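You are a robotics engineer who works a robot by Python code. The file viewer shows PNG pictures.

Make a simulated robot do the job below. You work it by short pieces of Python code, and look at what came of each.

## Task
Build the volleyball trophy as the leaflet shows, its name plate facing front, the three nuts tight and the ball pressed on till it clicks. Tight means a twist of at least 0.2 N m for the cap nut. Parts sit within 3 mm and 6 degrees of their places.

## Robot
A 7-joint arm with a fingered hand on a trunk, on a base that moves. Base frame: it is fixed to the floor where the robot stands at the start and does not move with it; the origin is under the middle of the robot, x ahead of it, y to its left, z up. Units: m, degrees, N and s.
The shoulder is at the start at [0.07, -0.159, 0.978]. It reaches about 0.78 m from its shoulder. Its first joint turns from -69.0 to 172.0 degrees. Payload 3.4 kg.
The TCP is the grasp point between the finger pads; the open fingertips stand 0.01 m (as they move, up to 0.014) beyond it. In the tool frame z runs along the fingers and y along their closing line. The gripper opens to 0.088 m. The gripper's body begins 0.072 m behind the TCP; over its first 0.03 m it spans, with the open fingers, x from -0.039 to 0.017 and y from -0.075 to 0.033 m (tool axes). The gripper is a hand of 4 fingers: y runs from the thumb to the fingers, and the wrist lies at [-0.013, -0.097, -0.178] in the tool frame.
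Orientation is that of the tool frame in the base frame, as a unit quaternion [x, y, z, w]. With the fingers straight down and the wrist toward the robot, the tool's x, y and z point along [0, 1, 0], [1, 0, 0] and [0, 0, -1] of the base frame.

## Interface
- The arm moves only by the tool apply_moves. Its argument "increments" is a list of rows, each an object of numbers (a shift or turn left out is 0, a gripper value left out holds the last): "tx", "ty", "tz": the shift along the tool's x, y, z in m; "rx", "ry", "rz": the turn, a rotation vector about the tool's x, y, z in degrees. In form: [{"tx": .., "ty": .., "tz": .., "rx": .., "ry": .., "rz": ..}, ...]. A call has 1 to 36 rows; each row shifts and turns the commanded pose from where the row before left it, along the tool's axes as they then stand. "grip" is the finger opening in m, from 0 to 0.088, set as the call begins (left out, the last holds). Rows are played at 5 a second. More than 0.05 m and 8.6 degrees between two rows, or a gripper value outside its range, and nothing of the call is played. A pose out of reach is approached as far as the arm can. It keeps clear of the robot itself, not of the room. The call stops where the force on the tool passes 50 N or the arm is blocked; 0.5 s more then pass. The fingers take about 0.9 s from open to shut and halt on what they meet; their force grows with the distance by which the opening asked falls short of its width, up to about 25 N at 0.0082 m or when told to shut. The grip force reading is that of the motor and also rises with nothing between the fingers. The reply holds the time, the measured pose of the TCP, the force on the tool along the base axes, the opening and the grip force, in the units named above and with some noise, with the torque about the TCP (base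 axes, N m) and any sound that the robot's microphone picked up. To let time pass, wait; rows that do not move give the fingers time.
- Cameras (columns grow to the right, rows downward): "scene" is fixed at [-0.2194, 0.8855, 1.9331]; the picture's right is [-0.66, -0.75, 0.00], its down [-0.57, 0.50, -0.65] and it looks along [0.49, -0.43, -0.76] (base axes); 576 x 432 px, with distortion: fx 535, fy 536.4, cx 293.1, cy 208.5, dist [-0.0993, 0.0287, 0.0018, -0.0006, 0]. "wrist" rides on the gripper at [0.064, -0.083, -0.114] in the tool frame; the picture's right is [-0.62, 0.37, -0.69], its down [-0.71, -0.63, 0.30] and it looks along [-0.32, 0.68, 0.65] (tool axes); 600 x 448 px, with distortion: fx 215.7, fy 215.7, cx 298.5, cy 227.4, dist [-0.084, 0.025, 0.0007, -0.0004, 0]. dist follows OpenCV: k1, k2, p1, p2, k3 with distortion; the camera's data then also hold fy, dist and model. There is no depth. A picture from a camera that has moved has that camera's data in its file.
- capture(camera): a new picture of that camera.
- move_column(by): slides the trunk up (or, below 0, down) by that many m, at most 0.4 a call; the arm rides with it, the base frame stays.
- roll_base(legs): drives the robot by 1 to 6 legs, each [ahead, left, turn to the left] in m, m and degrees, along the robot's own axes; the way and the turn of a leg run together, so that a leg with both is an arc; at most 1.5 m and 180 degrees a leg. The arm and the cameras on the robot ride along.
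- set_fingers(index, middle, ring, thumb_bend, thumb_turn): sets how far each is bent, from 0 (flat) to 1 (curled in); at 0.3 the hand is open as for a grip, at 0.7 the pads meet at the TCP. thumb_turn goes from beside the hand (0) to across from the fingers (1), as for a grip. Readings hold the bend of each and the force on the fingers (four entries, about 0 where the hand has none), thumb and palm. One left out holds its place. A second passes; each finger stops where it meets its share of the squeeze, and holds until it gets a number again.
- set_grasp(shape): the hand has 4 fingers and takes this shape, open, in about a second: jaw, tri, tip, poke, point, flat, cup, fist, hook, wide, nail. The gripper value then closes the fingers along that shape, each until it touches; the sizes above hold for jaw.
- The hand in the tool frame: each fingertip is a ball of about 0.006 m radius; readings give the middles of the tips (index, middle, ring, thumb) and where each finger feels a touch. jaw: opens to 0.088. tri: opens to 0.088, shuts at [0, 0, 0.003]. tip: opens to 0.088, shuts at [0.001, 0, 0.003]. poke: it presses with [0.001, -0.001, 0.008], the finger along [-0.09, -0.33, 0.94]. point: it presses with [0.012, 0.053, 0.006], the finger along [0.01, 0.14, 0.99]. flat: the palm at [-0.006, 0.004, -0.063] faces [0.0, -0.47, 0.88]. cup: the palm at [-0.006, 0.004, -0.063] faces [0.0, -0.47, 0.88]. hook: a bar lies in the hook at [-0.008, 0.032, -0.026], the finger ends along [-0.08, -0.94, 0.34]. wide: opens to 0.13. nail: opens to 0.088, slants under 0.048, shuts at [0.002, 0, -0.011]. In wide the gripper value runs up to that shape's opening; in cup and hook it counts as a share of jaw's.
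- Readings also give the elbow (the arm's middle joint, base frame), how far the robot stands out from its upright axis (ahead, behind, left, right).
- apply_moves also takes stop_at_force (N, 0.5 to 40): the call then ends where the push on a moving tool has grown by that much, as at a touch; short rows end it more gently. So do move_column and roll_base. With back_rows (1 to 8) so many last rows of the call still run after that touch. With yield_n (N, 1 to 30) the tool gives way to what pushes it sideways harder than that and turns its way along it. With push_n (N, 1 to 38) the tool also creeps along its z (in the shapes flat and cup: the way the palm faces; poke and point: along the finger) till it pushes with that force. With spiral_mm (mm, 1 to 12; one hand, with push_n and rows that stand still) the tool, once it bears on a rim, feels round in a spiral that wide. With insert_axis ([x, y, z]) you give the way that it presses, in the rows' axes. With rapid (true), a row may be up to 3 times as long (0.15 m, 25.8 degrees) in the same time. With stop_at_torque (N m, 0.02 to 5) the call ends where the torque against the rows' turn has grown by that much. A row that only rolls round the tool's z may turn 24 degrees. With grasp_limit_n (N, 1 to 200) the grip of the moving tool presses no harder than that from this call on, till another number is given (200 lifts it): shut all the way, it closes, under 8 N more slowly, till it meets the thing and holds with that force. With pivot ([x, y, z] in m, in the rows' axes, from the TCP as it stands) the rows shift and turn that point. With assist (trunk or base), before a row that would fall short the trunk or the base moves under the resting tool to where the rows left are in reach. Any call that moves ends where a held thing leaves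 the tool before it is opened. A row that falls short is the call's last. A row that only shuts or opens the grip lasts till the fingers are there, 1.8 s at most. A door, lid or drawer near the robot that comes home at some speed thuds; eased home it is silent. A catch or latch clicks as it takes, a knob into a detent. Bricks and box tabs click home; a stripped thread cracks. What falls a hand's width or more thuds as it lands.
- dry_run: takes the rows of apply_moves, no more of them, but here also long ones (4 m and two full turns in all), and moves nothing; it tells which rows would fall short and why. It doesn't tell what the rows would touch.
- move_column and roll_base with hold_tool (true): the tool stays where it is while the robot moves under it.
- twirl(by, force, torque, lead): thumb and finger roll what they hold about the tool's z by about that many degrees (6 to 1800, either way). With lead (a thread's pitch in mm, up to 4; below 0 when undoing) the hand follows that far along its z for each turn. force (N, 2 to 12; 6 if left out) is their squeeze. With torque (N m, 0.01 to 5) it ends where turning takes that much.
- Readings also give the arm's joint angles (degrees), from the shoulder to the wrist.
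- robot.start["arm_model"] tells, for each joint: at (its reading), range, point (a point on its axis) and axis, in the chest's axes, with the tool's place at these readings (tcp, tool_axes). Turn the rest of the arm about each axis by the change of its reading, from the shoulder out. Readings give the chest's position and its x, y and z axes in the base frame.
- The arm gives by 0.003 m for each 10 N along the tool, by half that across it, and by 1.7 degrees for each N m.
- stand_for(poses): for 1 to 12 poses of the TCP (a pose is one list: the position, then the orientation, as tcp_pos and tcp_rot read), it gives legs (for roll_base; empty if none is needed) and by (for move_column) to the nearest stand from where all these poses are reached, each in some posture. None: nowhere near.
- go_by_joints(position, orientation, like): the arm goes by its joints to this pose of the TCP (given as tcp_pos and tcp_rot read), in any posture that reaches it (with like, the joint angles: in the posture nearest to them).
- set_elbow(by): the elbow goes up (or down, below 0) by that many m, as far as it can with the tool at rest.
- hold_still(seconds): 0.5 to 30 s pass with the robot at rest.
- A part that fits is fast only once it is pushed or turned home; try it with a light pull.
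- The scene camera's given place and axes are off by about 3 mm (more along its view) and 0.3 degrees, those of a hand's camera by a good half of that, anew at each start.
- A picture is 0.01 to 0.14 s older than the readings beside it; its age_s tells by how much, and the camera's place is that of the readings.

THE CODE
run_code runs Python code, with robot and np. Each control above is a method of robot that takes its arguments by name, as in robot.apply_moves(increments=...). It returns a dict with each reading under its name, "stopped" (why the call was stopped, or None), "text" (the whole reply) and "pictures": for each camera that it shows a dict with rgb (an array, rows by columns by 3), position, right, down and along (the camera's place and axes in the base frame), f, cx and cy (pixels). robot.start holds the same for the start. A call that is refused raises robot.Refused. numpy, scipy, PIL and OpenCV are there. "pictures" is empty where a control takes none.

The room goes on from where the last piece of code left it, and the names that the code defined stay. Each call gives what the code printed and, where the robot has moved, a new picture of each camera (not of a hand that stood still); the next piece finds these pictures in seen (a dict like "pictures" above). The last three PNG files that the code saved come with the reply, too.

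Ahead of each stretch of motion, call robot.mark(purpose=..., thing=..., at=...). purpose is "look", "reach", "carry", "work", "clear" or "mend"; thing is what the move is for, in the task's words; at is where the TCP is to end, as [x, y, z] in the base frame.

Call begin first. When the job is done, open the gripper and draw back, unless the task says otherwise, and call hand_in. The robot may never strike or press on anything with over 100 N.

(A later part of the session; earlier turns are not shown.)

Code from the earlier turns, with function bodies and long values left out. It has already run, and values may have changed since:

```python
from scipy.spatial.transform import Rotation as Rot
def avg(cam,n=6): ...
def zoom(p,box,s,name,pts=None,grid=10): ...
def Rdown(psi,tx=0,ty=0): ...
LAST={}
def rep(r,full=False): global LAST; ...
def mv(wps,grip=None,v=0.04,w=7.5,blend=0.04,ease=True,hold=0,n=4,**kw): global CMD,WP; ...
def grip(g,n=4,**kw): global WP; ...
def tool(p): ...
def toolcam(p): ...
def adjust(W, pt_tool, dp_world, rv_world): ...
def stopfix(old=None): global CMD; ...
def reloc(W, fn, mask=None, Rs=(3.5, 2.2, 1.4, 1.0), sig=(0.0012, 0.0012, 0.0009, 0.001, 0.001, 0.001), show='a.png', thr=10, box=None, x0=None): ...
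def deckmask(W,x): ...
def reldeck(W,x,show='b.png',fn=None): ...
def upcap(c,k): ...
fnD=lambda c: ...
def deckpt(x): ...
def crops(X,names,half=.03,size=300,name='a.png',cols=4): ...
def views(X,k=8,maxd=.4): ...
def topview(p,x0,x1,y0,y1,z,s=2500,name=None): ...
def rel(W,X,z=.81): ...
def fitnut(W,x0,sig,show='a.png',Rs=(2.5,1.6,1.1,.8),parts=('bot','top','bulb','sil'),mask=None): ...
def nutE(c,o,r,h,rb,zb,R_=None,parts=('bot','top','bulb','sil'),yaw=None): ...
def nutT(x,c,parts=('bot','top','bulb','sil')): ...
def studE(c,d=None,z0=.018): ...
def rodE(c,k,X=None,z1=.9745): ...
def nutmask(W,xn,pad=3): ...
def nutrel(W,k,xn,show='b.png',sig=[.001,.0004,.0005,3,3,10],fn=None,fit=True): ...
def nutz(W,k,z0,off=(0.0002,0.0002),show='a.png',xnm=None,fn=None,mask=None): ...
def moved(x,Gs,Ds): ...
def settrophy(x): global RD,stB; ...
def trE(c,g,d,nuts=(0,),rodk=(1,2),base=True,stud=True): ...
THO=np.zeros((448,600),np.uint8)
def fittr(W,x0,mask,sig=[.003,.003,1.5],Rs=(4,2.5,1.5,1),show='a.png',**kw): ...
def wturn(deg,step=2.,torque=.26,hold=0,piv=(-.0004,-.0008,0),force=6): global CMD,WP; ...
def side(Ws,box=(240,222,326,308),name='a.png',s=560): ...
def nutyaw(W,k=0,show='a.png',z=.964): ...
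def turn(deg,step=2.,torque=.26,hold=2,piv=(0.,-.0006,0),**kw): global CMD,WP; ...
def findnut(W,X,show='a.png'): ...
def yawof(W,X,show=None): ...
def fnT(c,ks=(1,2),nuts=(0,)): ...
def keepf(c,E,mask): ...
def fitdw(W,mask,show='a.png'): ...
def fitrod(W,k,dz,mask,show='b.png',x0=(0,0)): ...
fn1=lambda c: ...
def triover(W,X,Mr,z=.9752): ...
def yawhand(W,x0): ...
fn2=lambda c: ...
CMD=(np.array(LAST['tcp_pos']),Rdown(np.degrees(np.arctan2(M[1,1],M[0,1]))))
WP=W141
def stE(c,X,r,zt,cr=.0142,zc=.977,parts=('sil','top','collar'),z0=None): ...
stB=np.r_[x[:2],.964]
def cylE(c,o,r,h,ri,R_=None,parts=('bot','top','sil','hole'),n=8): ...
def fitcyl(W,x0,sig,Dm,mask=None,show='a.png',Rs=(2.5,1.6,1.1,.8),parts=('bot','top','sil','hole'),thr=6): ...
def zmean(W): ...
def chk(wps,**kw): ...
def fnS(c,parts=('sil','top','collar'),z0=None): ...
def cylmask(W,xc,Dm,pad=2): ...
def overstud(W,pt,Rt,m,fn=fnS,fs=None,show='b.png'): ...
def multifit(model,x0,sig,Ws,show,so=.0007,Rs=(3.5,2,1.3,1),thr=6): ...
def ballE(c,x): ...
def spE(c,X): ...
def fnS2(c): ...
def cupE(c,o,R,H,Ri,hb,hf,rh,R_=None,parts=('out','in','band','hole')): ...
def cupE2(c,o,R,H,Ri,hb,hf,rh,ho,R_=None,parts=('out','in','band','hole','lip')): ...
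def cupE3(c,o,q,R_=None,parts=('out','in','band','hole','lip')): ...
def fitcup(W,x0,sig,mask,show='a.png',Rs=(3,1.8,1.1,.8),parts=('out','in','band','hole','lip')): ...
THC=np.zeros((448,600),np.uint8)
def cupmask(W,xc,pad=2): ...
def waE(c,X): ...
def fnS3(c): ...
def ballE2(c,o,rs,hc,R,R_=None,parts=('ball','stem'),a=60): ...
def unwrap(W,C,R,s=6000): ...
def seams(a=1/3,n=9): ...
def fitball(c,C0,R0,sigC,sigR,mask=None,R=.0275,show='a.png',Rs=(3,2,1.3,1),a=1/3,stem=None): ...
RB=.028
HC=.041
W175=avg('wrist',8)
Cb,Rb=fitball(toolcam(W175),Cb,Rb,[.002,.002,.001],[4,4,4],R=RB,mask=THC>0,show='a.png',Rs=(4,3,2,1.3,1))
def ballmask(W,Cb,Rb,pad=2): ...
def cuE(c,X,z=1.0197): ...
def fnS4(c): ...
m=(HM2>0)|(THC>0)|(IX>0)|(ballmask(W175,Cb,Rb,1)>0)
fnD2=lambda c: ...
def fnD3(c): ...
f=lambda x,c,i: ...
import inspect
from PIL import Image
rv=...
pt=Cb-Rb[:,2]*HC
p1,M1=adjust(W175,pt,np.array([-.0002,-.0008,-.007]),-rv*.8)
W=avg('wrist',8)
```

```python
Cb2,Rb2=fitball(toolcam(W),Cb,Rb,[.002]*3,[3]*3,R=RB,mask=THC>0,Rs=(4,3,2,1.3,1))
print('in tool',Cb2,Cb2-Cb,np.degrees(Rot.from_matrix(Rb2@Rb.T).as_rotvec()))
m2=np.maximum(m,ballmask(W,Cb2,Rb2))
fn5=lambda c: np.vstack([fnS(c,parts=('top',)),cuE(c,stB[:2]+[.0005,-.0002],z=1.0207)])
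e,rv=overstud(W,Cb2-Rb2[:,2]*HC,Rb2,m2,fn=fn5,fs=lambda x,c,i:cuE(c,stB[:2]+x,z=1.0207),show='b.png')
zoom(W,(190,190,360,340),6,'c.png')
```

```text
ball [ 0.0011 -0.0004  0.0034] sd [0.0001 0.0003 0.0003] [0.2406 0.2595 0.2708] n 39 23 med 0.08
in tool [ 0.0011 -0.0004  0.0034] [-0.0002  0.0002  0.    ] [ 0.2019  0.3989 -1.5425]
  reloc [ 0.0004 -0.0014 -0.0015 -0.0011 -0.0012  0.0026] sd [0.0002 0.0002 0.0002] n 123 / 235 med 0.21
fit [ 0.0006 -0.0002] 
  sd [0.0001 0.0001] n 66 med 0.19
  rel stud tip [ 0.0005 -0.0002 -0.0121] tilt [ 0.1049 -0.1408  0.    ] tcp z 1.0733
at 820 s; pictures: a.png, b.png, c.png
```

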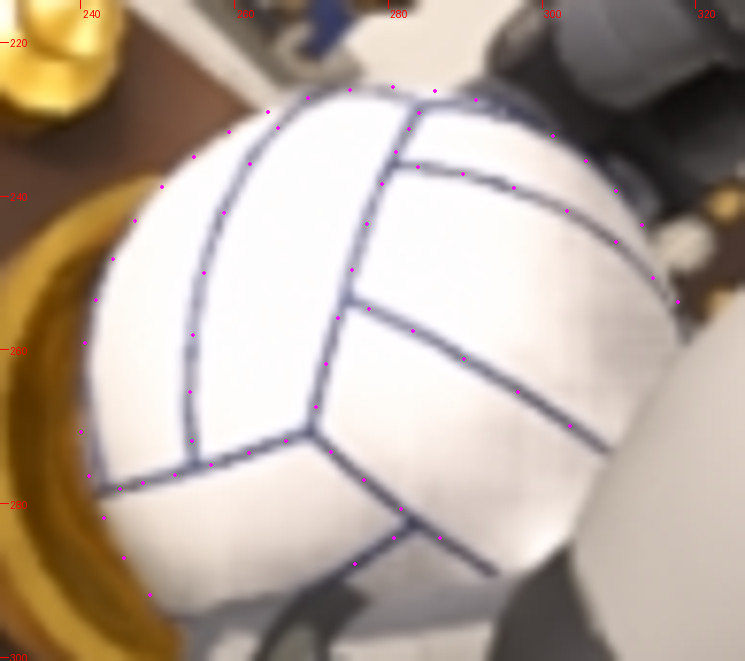

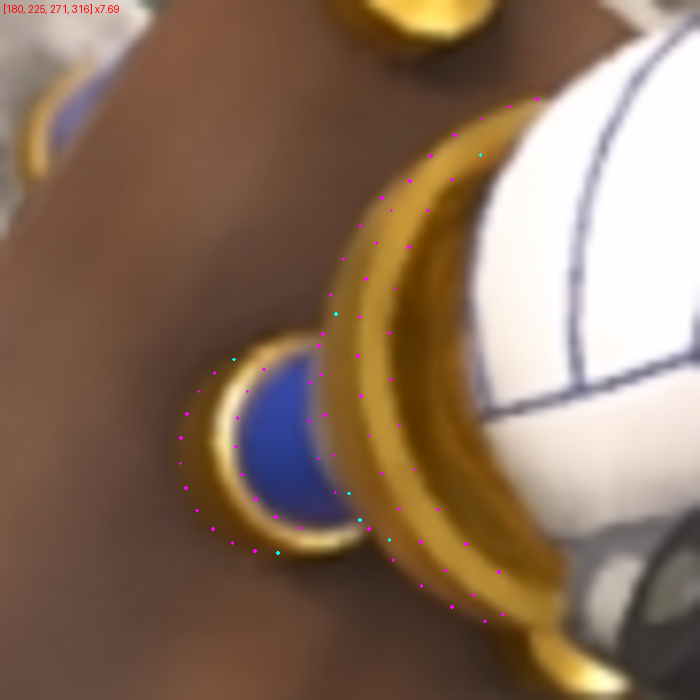

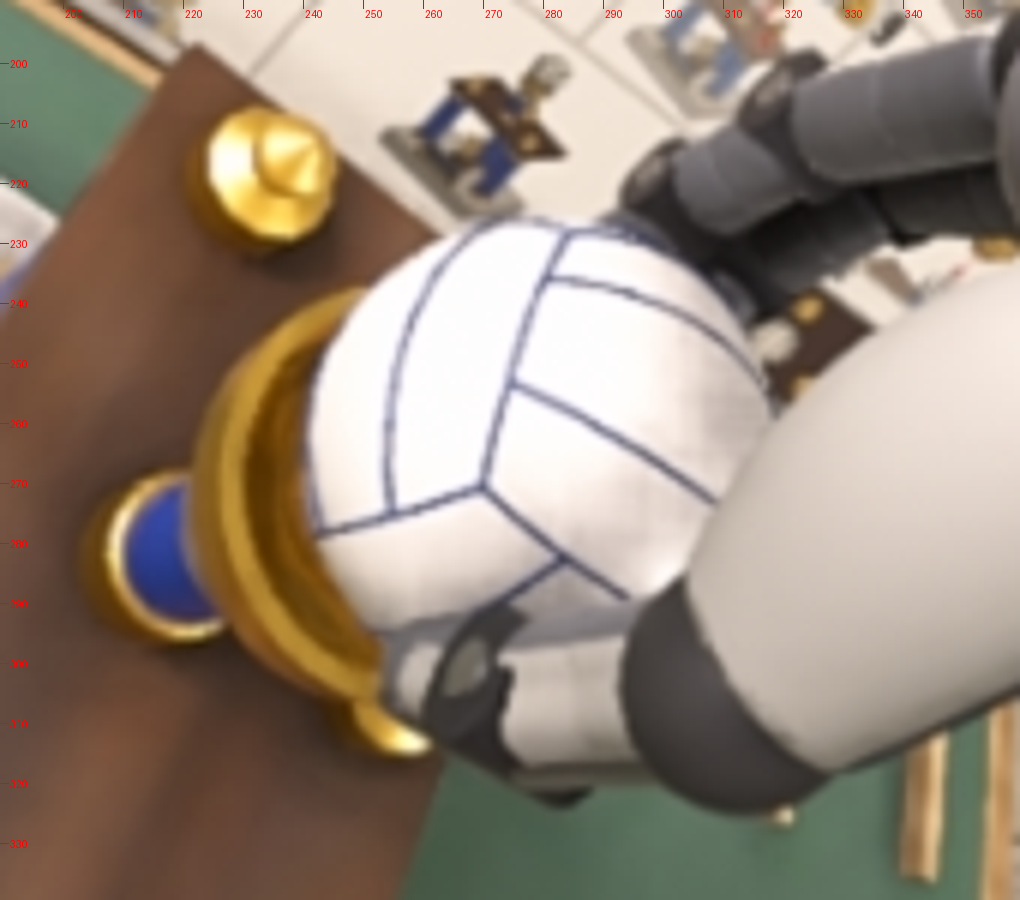

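```python
p,M0=CMD
robot.mark(purpose='work',thing='ball',at=(p+[0,0,.001]).tolist())
t=M0.T@np.array([0,0,.0005]);rows=[dict(zip(['tx','ty','tz'],map(float,t)))]*5+[{'tx':0.0}]*3
r=rep(robot.apply_moves(increments=rows,stop_at_force=2.5))
CMD=(p+[0,0,.0025],M0);stopfix(M0)
W=avg('wrist',8);W177=W
Cb3,Rb3=fitball(toolcam(W),Cb2,Rb2,[.002]*3,[3]*3,R=RB,mask=THC>0,Rs=(4,3,2,1.3,1),show=None)
print('in tool',Cb3,Cb3-Cb2)
e,rv=overstud(W,Cb3-Rb3[:,2]*HC,Rb3,m2,fn=fn5,fs=lambda x,c,i:cuE(c,stB[:2]+x,z=1.0207),show=None)
```

```text
t 821.7 p [0.4996 0.4857 1.0745] psi 4.6 z [-0.007 -0.002 -1.   ] F [-1.1, -0.3, -1.8] T [0.02, -0.01, 0.08] w 0.0424 ff 11.9 q [132.  37.  65. 110. -95. -81.  90.] STOP: stopped in row 6: the force on the tool changed by as much as was asked; the commanded pose now lies on the row's line, as far along as the tool got
   >> touch: [[0.0073, 0.0266, 0.0032], [-0.0036, 0.0263, 0.0081], -, [0.0006, -0.0292, 0.0016]]
   >> joints allow a turn about the tool's z of: [130.0, -170.0]
   >> stopped in row 6: the force on the tool changed by as much as was asked; the commanded pose now lies on the row's line, as far along as the tool got
  resync [-0.0001 -0.0002 -0.0017] [-0.1319 -0.095   0.0983] res 0.0008
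  ball [ 0.0014 -0.0006  0.0037] sd [0.0001 0.0003 0.0003] [0.2386 0.2642 0.2743] n 39 23 med 0.09
in tool [ 0.0014 -0.0006  0.0037] [ 0.0003 -0.0002  0.0003]
  reloc [ 0.0005 -0.0014 -0.0015 -0.0008 -0.0012  0.0028] sd [0.0002 0.0002 0.0002] n 122 / 235 med 0.20
fit [ 0.0006 -0.0002] 
  sd [0.0001 0.0001] n 62 med 0.17
  rel stud tip [ 0.0005 -0.0003 -0.0122] tilt [ 0.0958 -0.0278  0.    ] tcp z 1.0735
at 822 s; pictures: scene, wrist
```

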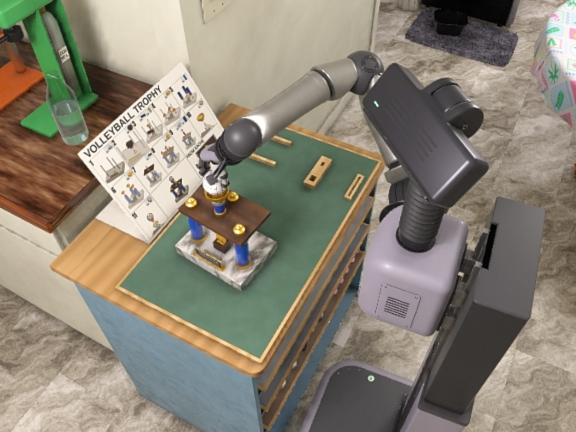

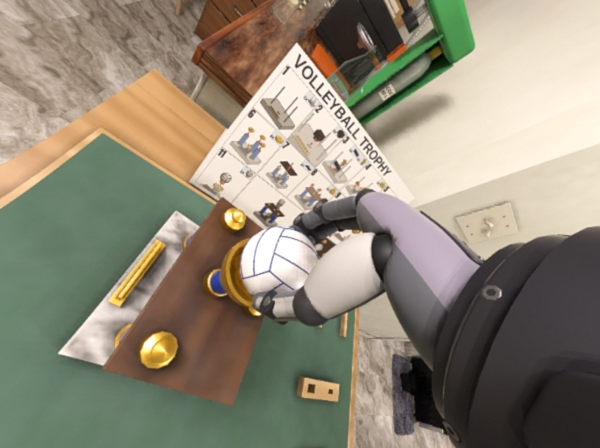

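```python
p,M0=CMD
for tgt,psi in (((0.37,0.42,1.14),4.5),((0.38,0.38,1.14),15),((0.40,0.36,1.14),25)):
    wps=[(p+[0,0,.065],M0),(np.array(tgt),Rdown(psi))]
    print(tgt,psi);chk(wps)
```

```text
(0.37, 0.42, 1.14) 4.5
(0.38, 0.38, 1.14) 15
(0.4, 0.36, 1.14) 25
at 822 s; pictures: scene, wrist
```

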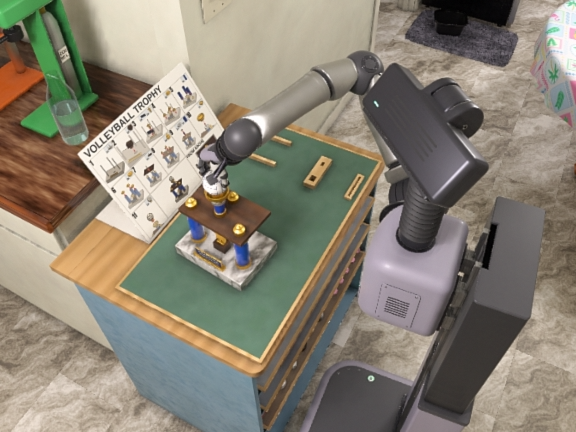

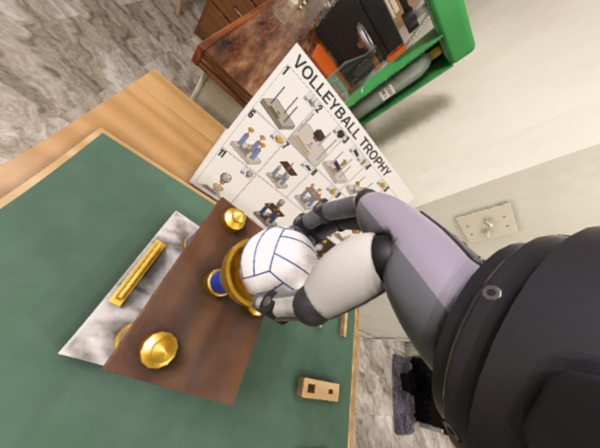

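```python
for tgt,psi in (((0.37,0.42,1.14),4.5),((0.39,0.46,1.135),4.5),((0.38,0.38,1.14),15),((0.40,0.36,1.14),25),((0.39,0.42,1.135),20),((0.40,0.40,1.135),30)):
    wps=[(p+[0,0,.06],M0),(np.array(tgt),Rdown(psi))]
    print(tgt,psi,chk(wps))
```

```text
(0.37, 0.42, 1.14) 4.5 every row is in reach
(0.39, 0.46, 1.135) 4.5 every row is in reach
(0.38, 0.38, 1.14) 15 every row is in reach
(0.4, 0.36, 1.14) 25 every row is in reach
(0.39, 0.42, 1.135) 20 every row is in reach
(0.4, 0.4, 1.135) 30 every row is in reach
at 822 s; pictures: scene, wrist
```

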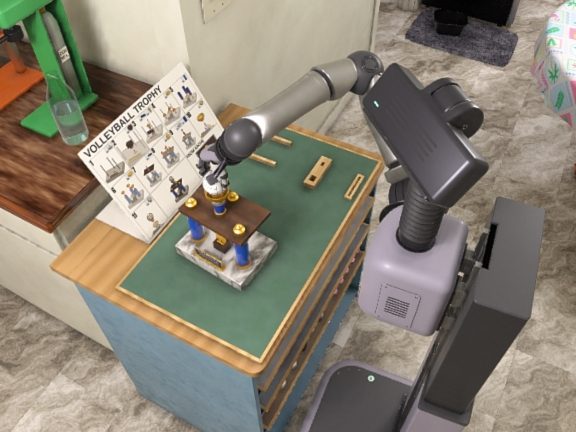

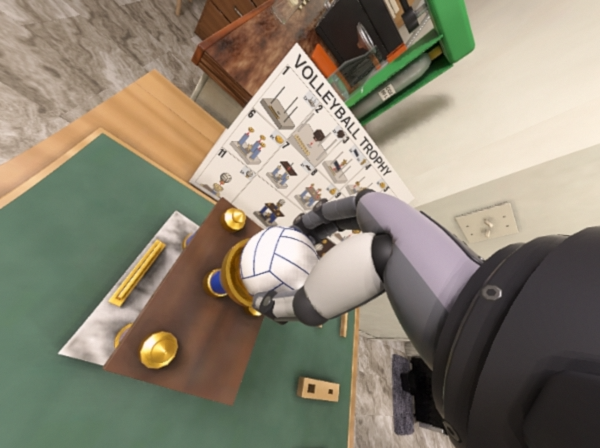

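```python
p,M0=CMD
tgt=np.array([0.38,0.38,1.14])
robot.mark(purpose='clear',thing='ball',at=tgt.tolist())
grip(0.084)
mv([(p+[0,0,.062],M0),(tgt,Rdown(15))],blend=.018,v=.03)
W178=avg('wrist',8);S178=avg('scene',8)
Image.fromarray(np.clip(W178['rgb'],0,255).astype(np.uint8)).resize((1200,896),Image.LANCZOS).save('a.png')
zoom(S178,(150,150,300,300),6,'b.png')
```

```text
t 826.8 p [0.5007 0.4877 1.0749] psi 4.4 z [-0.008 -0.003 -1.   ] F [0.0, 0.3, -0.2] T [-0.02, 0.02, -0.06] w 0.0795 ff 0.0 q [132.  37.  65. 110. -95. -81.  90.] STOP: None
   >> mean force: [0.05, -0.01, -0.13]
   >> joints allow a turn about the tool's z of: [130.0, -170.0]
  tips [[0.0081, 0.0471, 0.0029], [-0.0076, 0.0471, 0.0036], [-0.0211, -0.006, -0.0472], [-0.0005, -0.0489, 0.001]] [0.0, 0.0, 0.0, 0.0, 0.0, 0.1]
t 829.4 p [0.3798 0.3793 1.1385] psi 15.0 z [ 0.006  0.001 -1.   ] F [-0.3, 0.0, 0.2] T [0.01, -0.01, 0.04] w 0.0795 ff 0.0 q [152.  61.  74. 137. -79. -92.  83.] STOP: None
   >> joints allow a turn about the tool's z of: [160.0, -230.0]
at 829 s; pictures: scene, wrist, a.png, b.png
```

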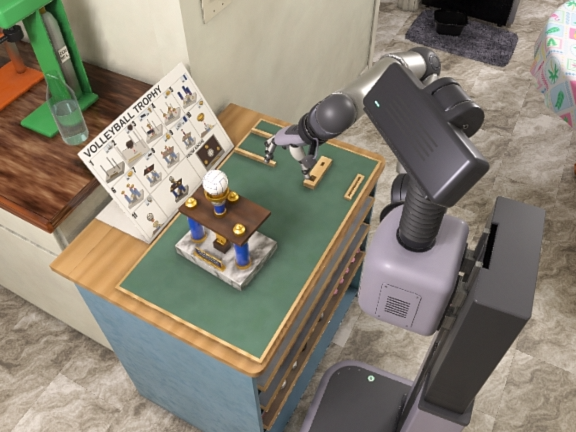

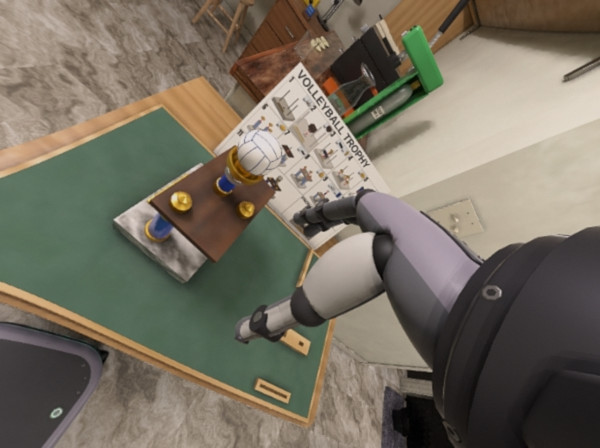

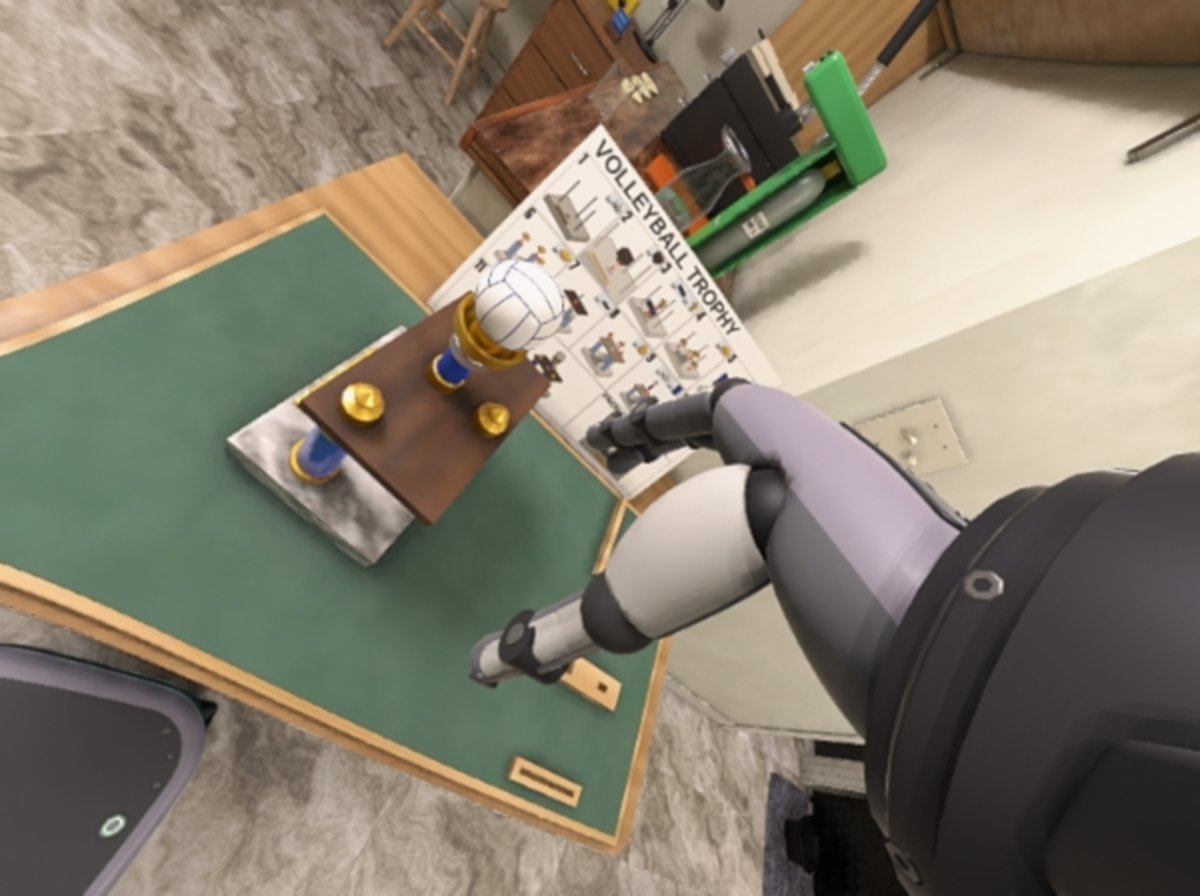

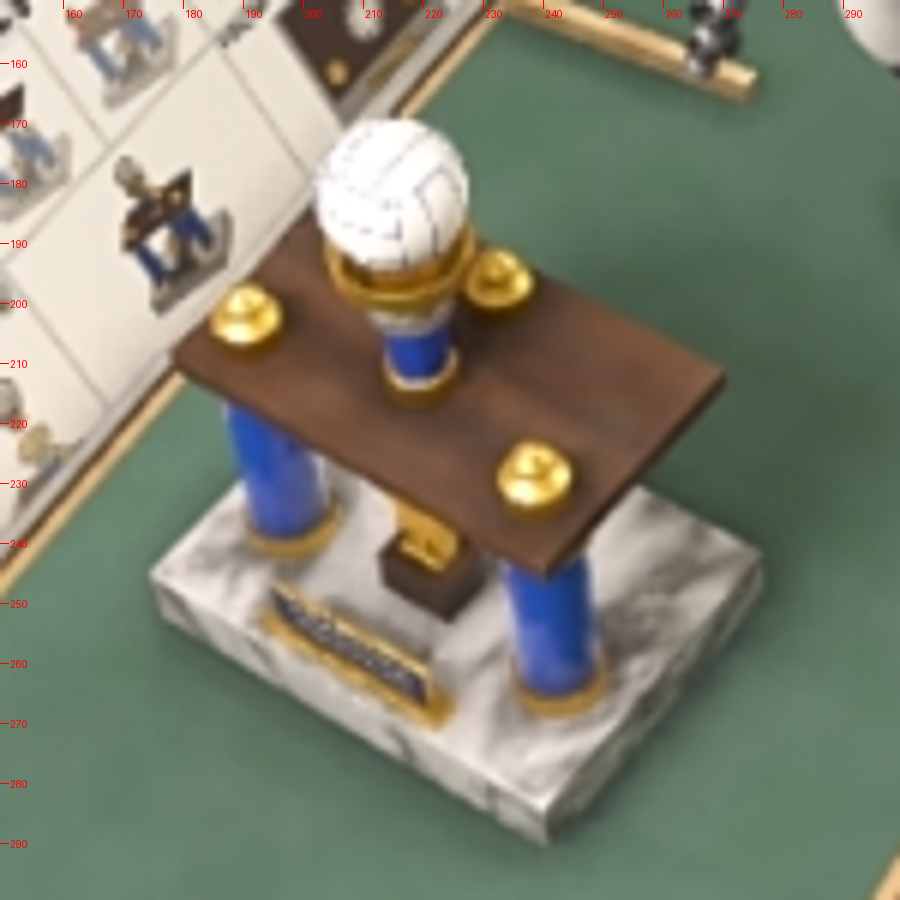

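```python
W=W178
tp,tM=tool(W177);Cw=np.array([stB[0]+.0009,stB[1]-.0003,1.070]);Rw=tM@Rb3
mm=np.maximum(THO>0,ballmask(W,tool(W)[1].T@(Cw-tool(W)[0]),tool(W)[1].T@Rw)>0).astype(np.uint8)
try:
    _,_,c=reloc(W,lambda c:fnS(c,parts=('top',)),mm,show=None,sig=(.0012,.0012,.0009,.001,.001,.003))
    C_,R_=fitball(c,Cw,Rw,[.0015]*3,[3]*3,R=RB,mask=THO>0,show=None)
    print('ball centre',C_,'vs',Cw,'tilt',np.degrees(np.arccos(abs(R_[2,2]))))
except Exception as ex: print('err',ex)
zoom(W,(170,115,300,235),7,'a.png')
s0=robot.start['pictures']['scene']['rgb']
Image.fromarray(np.hstack([np.asarray(s0,np.uint8),np.clip(S178['rgb'],0,255).astype(np.uint8)])).resize((1728,648),Image.LANCZOS).save('b.png')
```

```text
reloc [ 0.0002  0.0007  0.0011  0.0003 -0.0004  0.0029] sd [0.0004 0.0005 0.0006] n 76 / 109 med 0.21
  ball [0.5008 0.4877 1.0715] sd [0.0005 0.0002 0.0005] [0.3896 0.4029 0.3527] n 59 40 med 0.08
ball centre [0.5008 0.4877 1.0715] vs [0.5001 0.4868 1.07  ] tilt 0.12527267538227285
at 829 s; pictures: a.png, b.png
```

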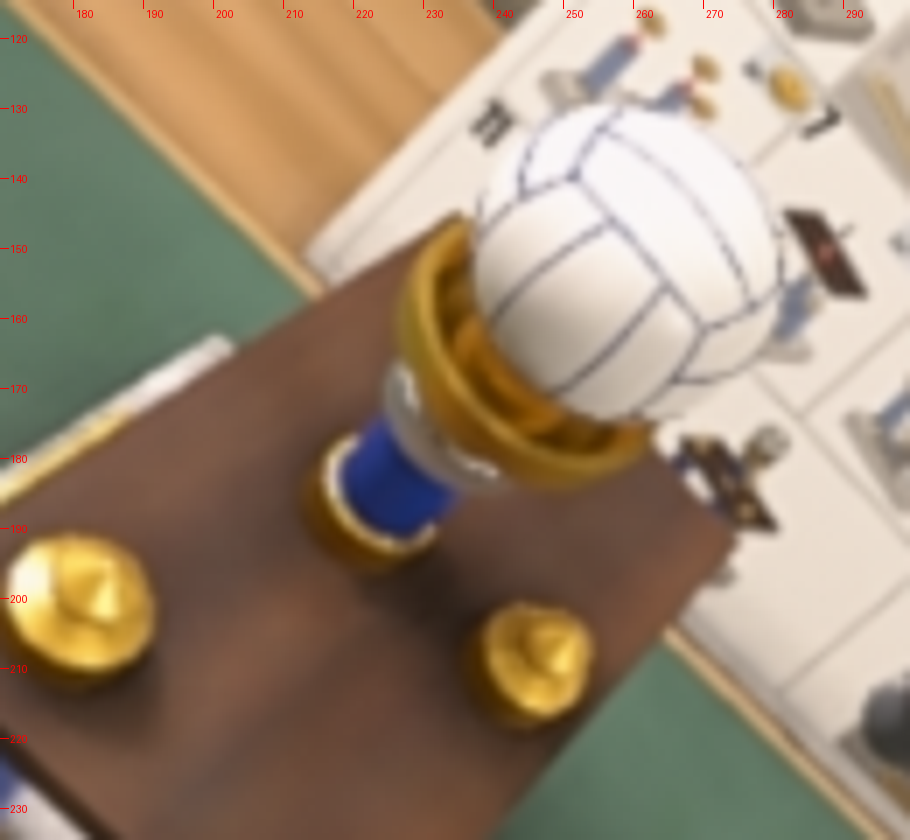

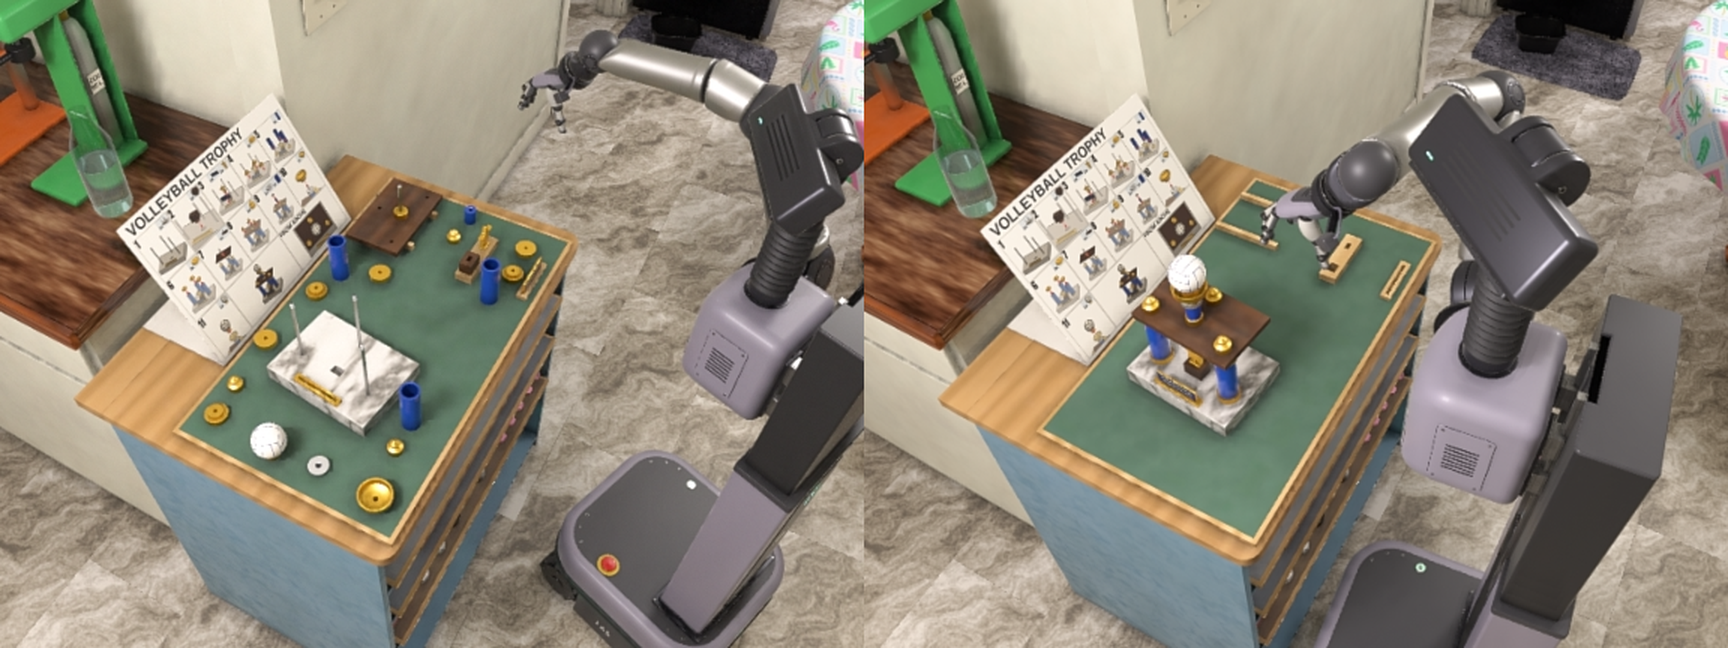

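Request:
hand_in()

```text
Handed in.
```

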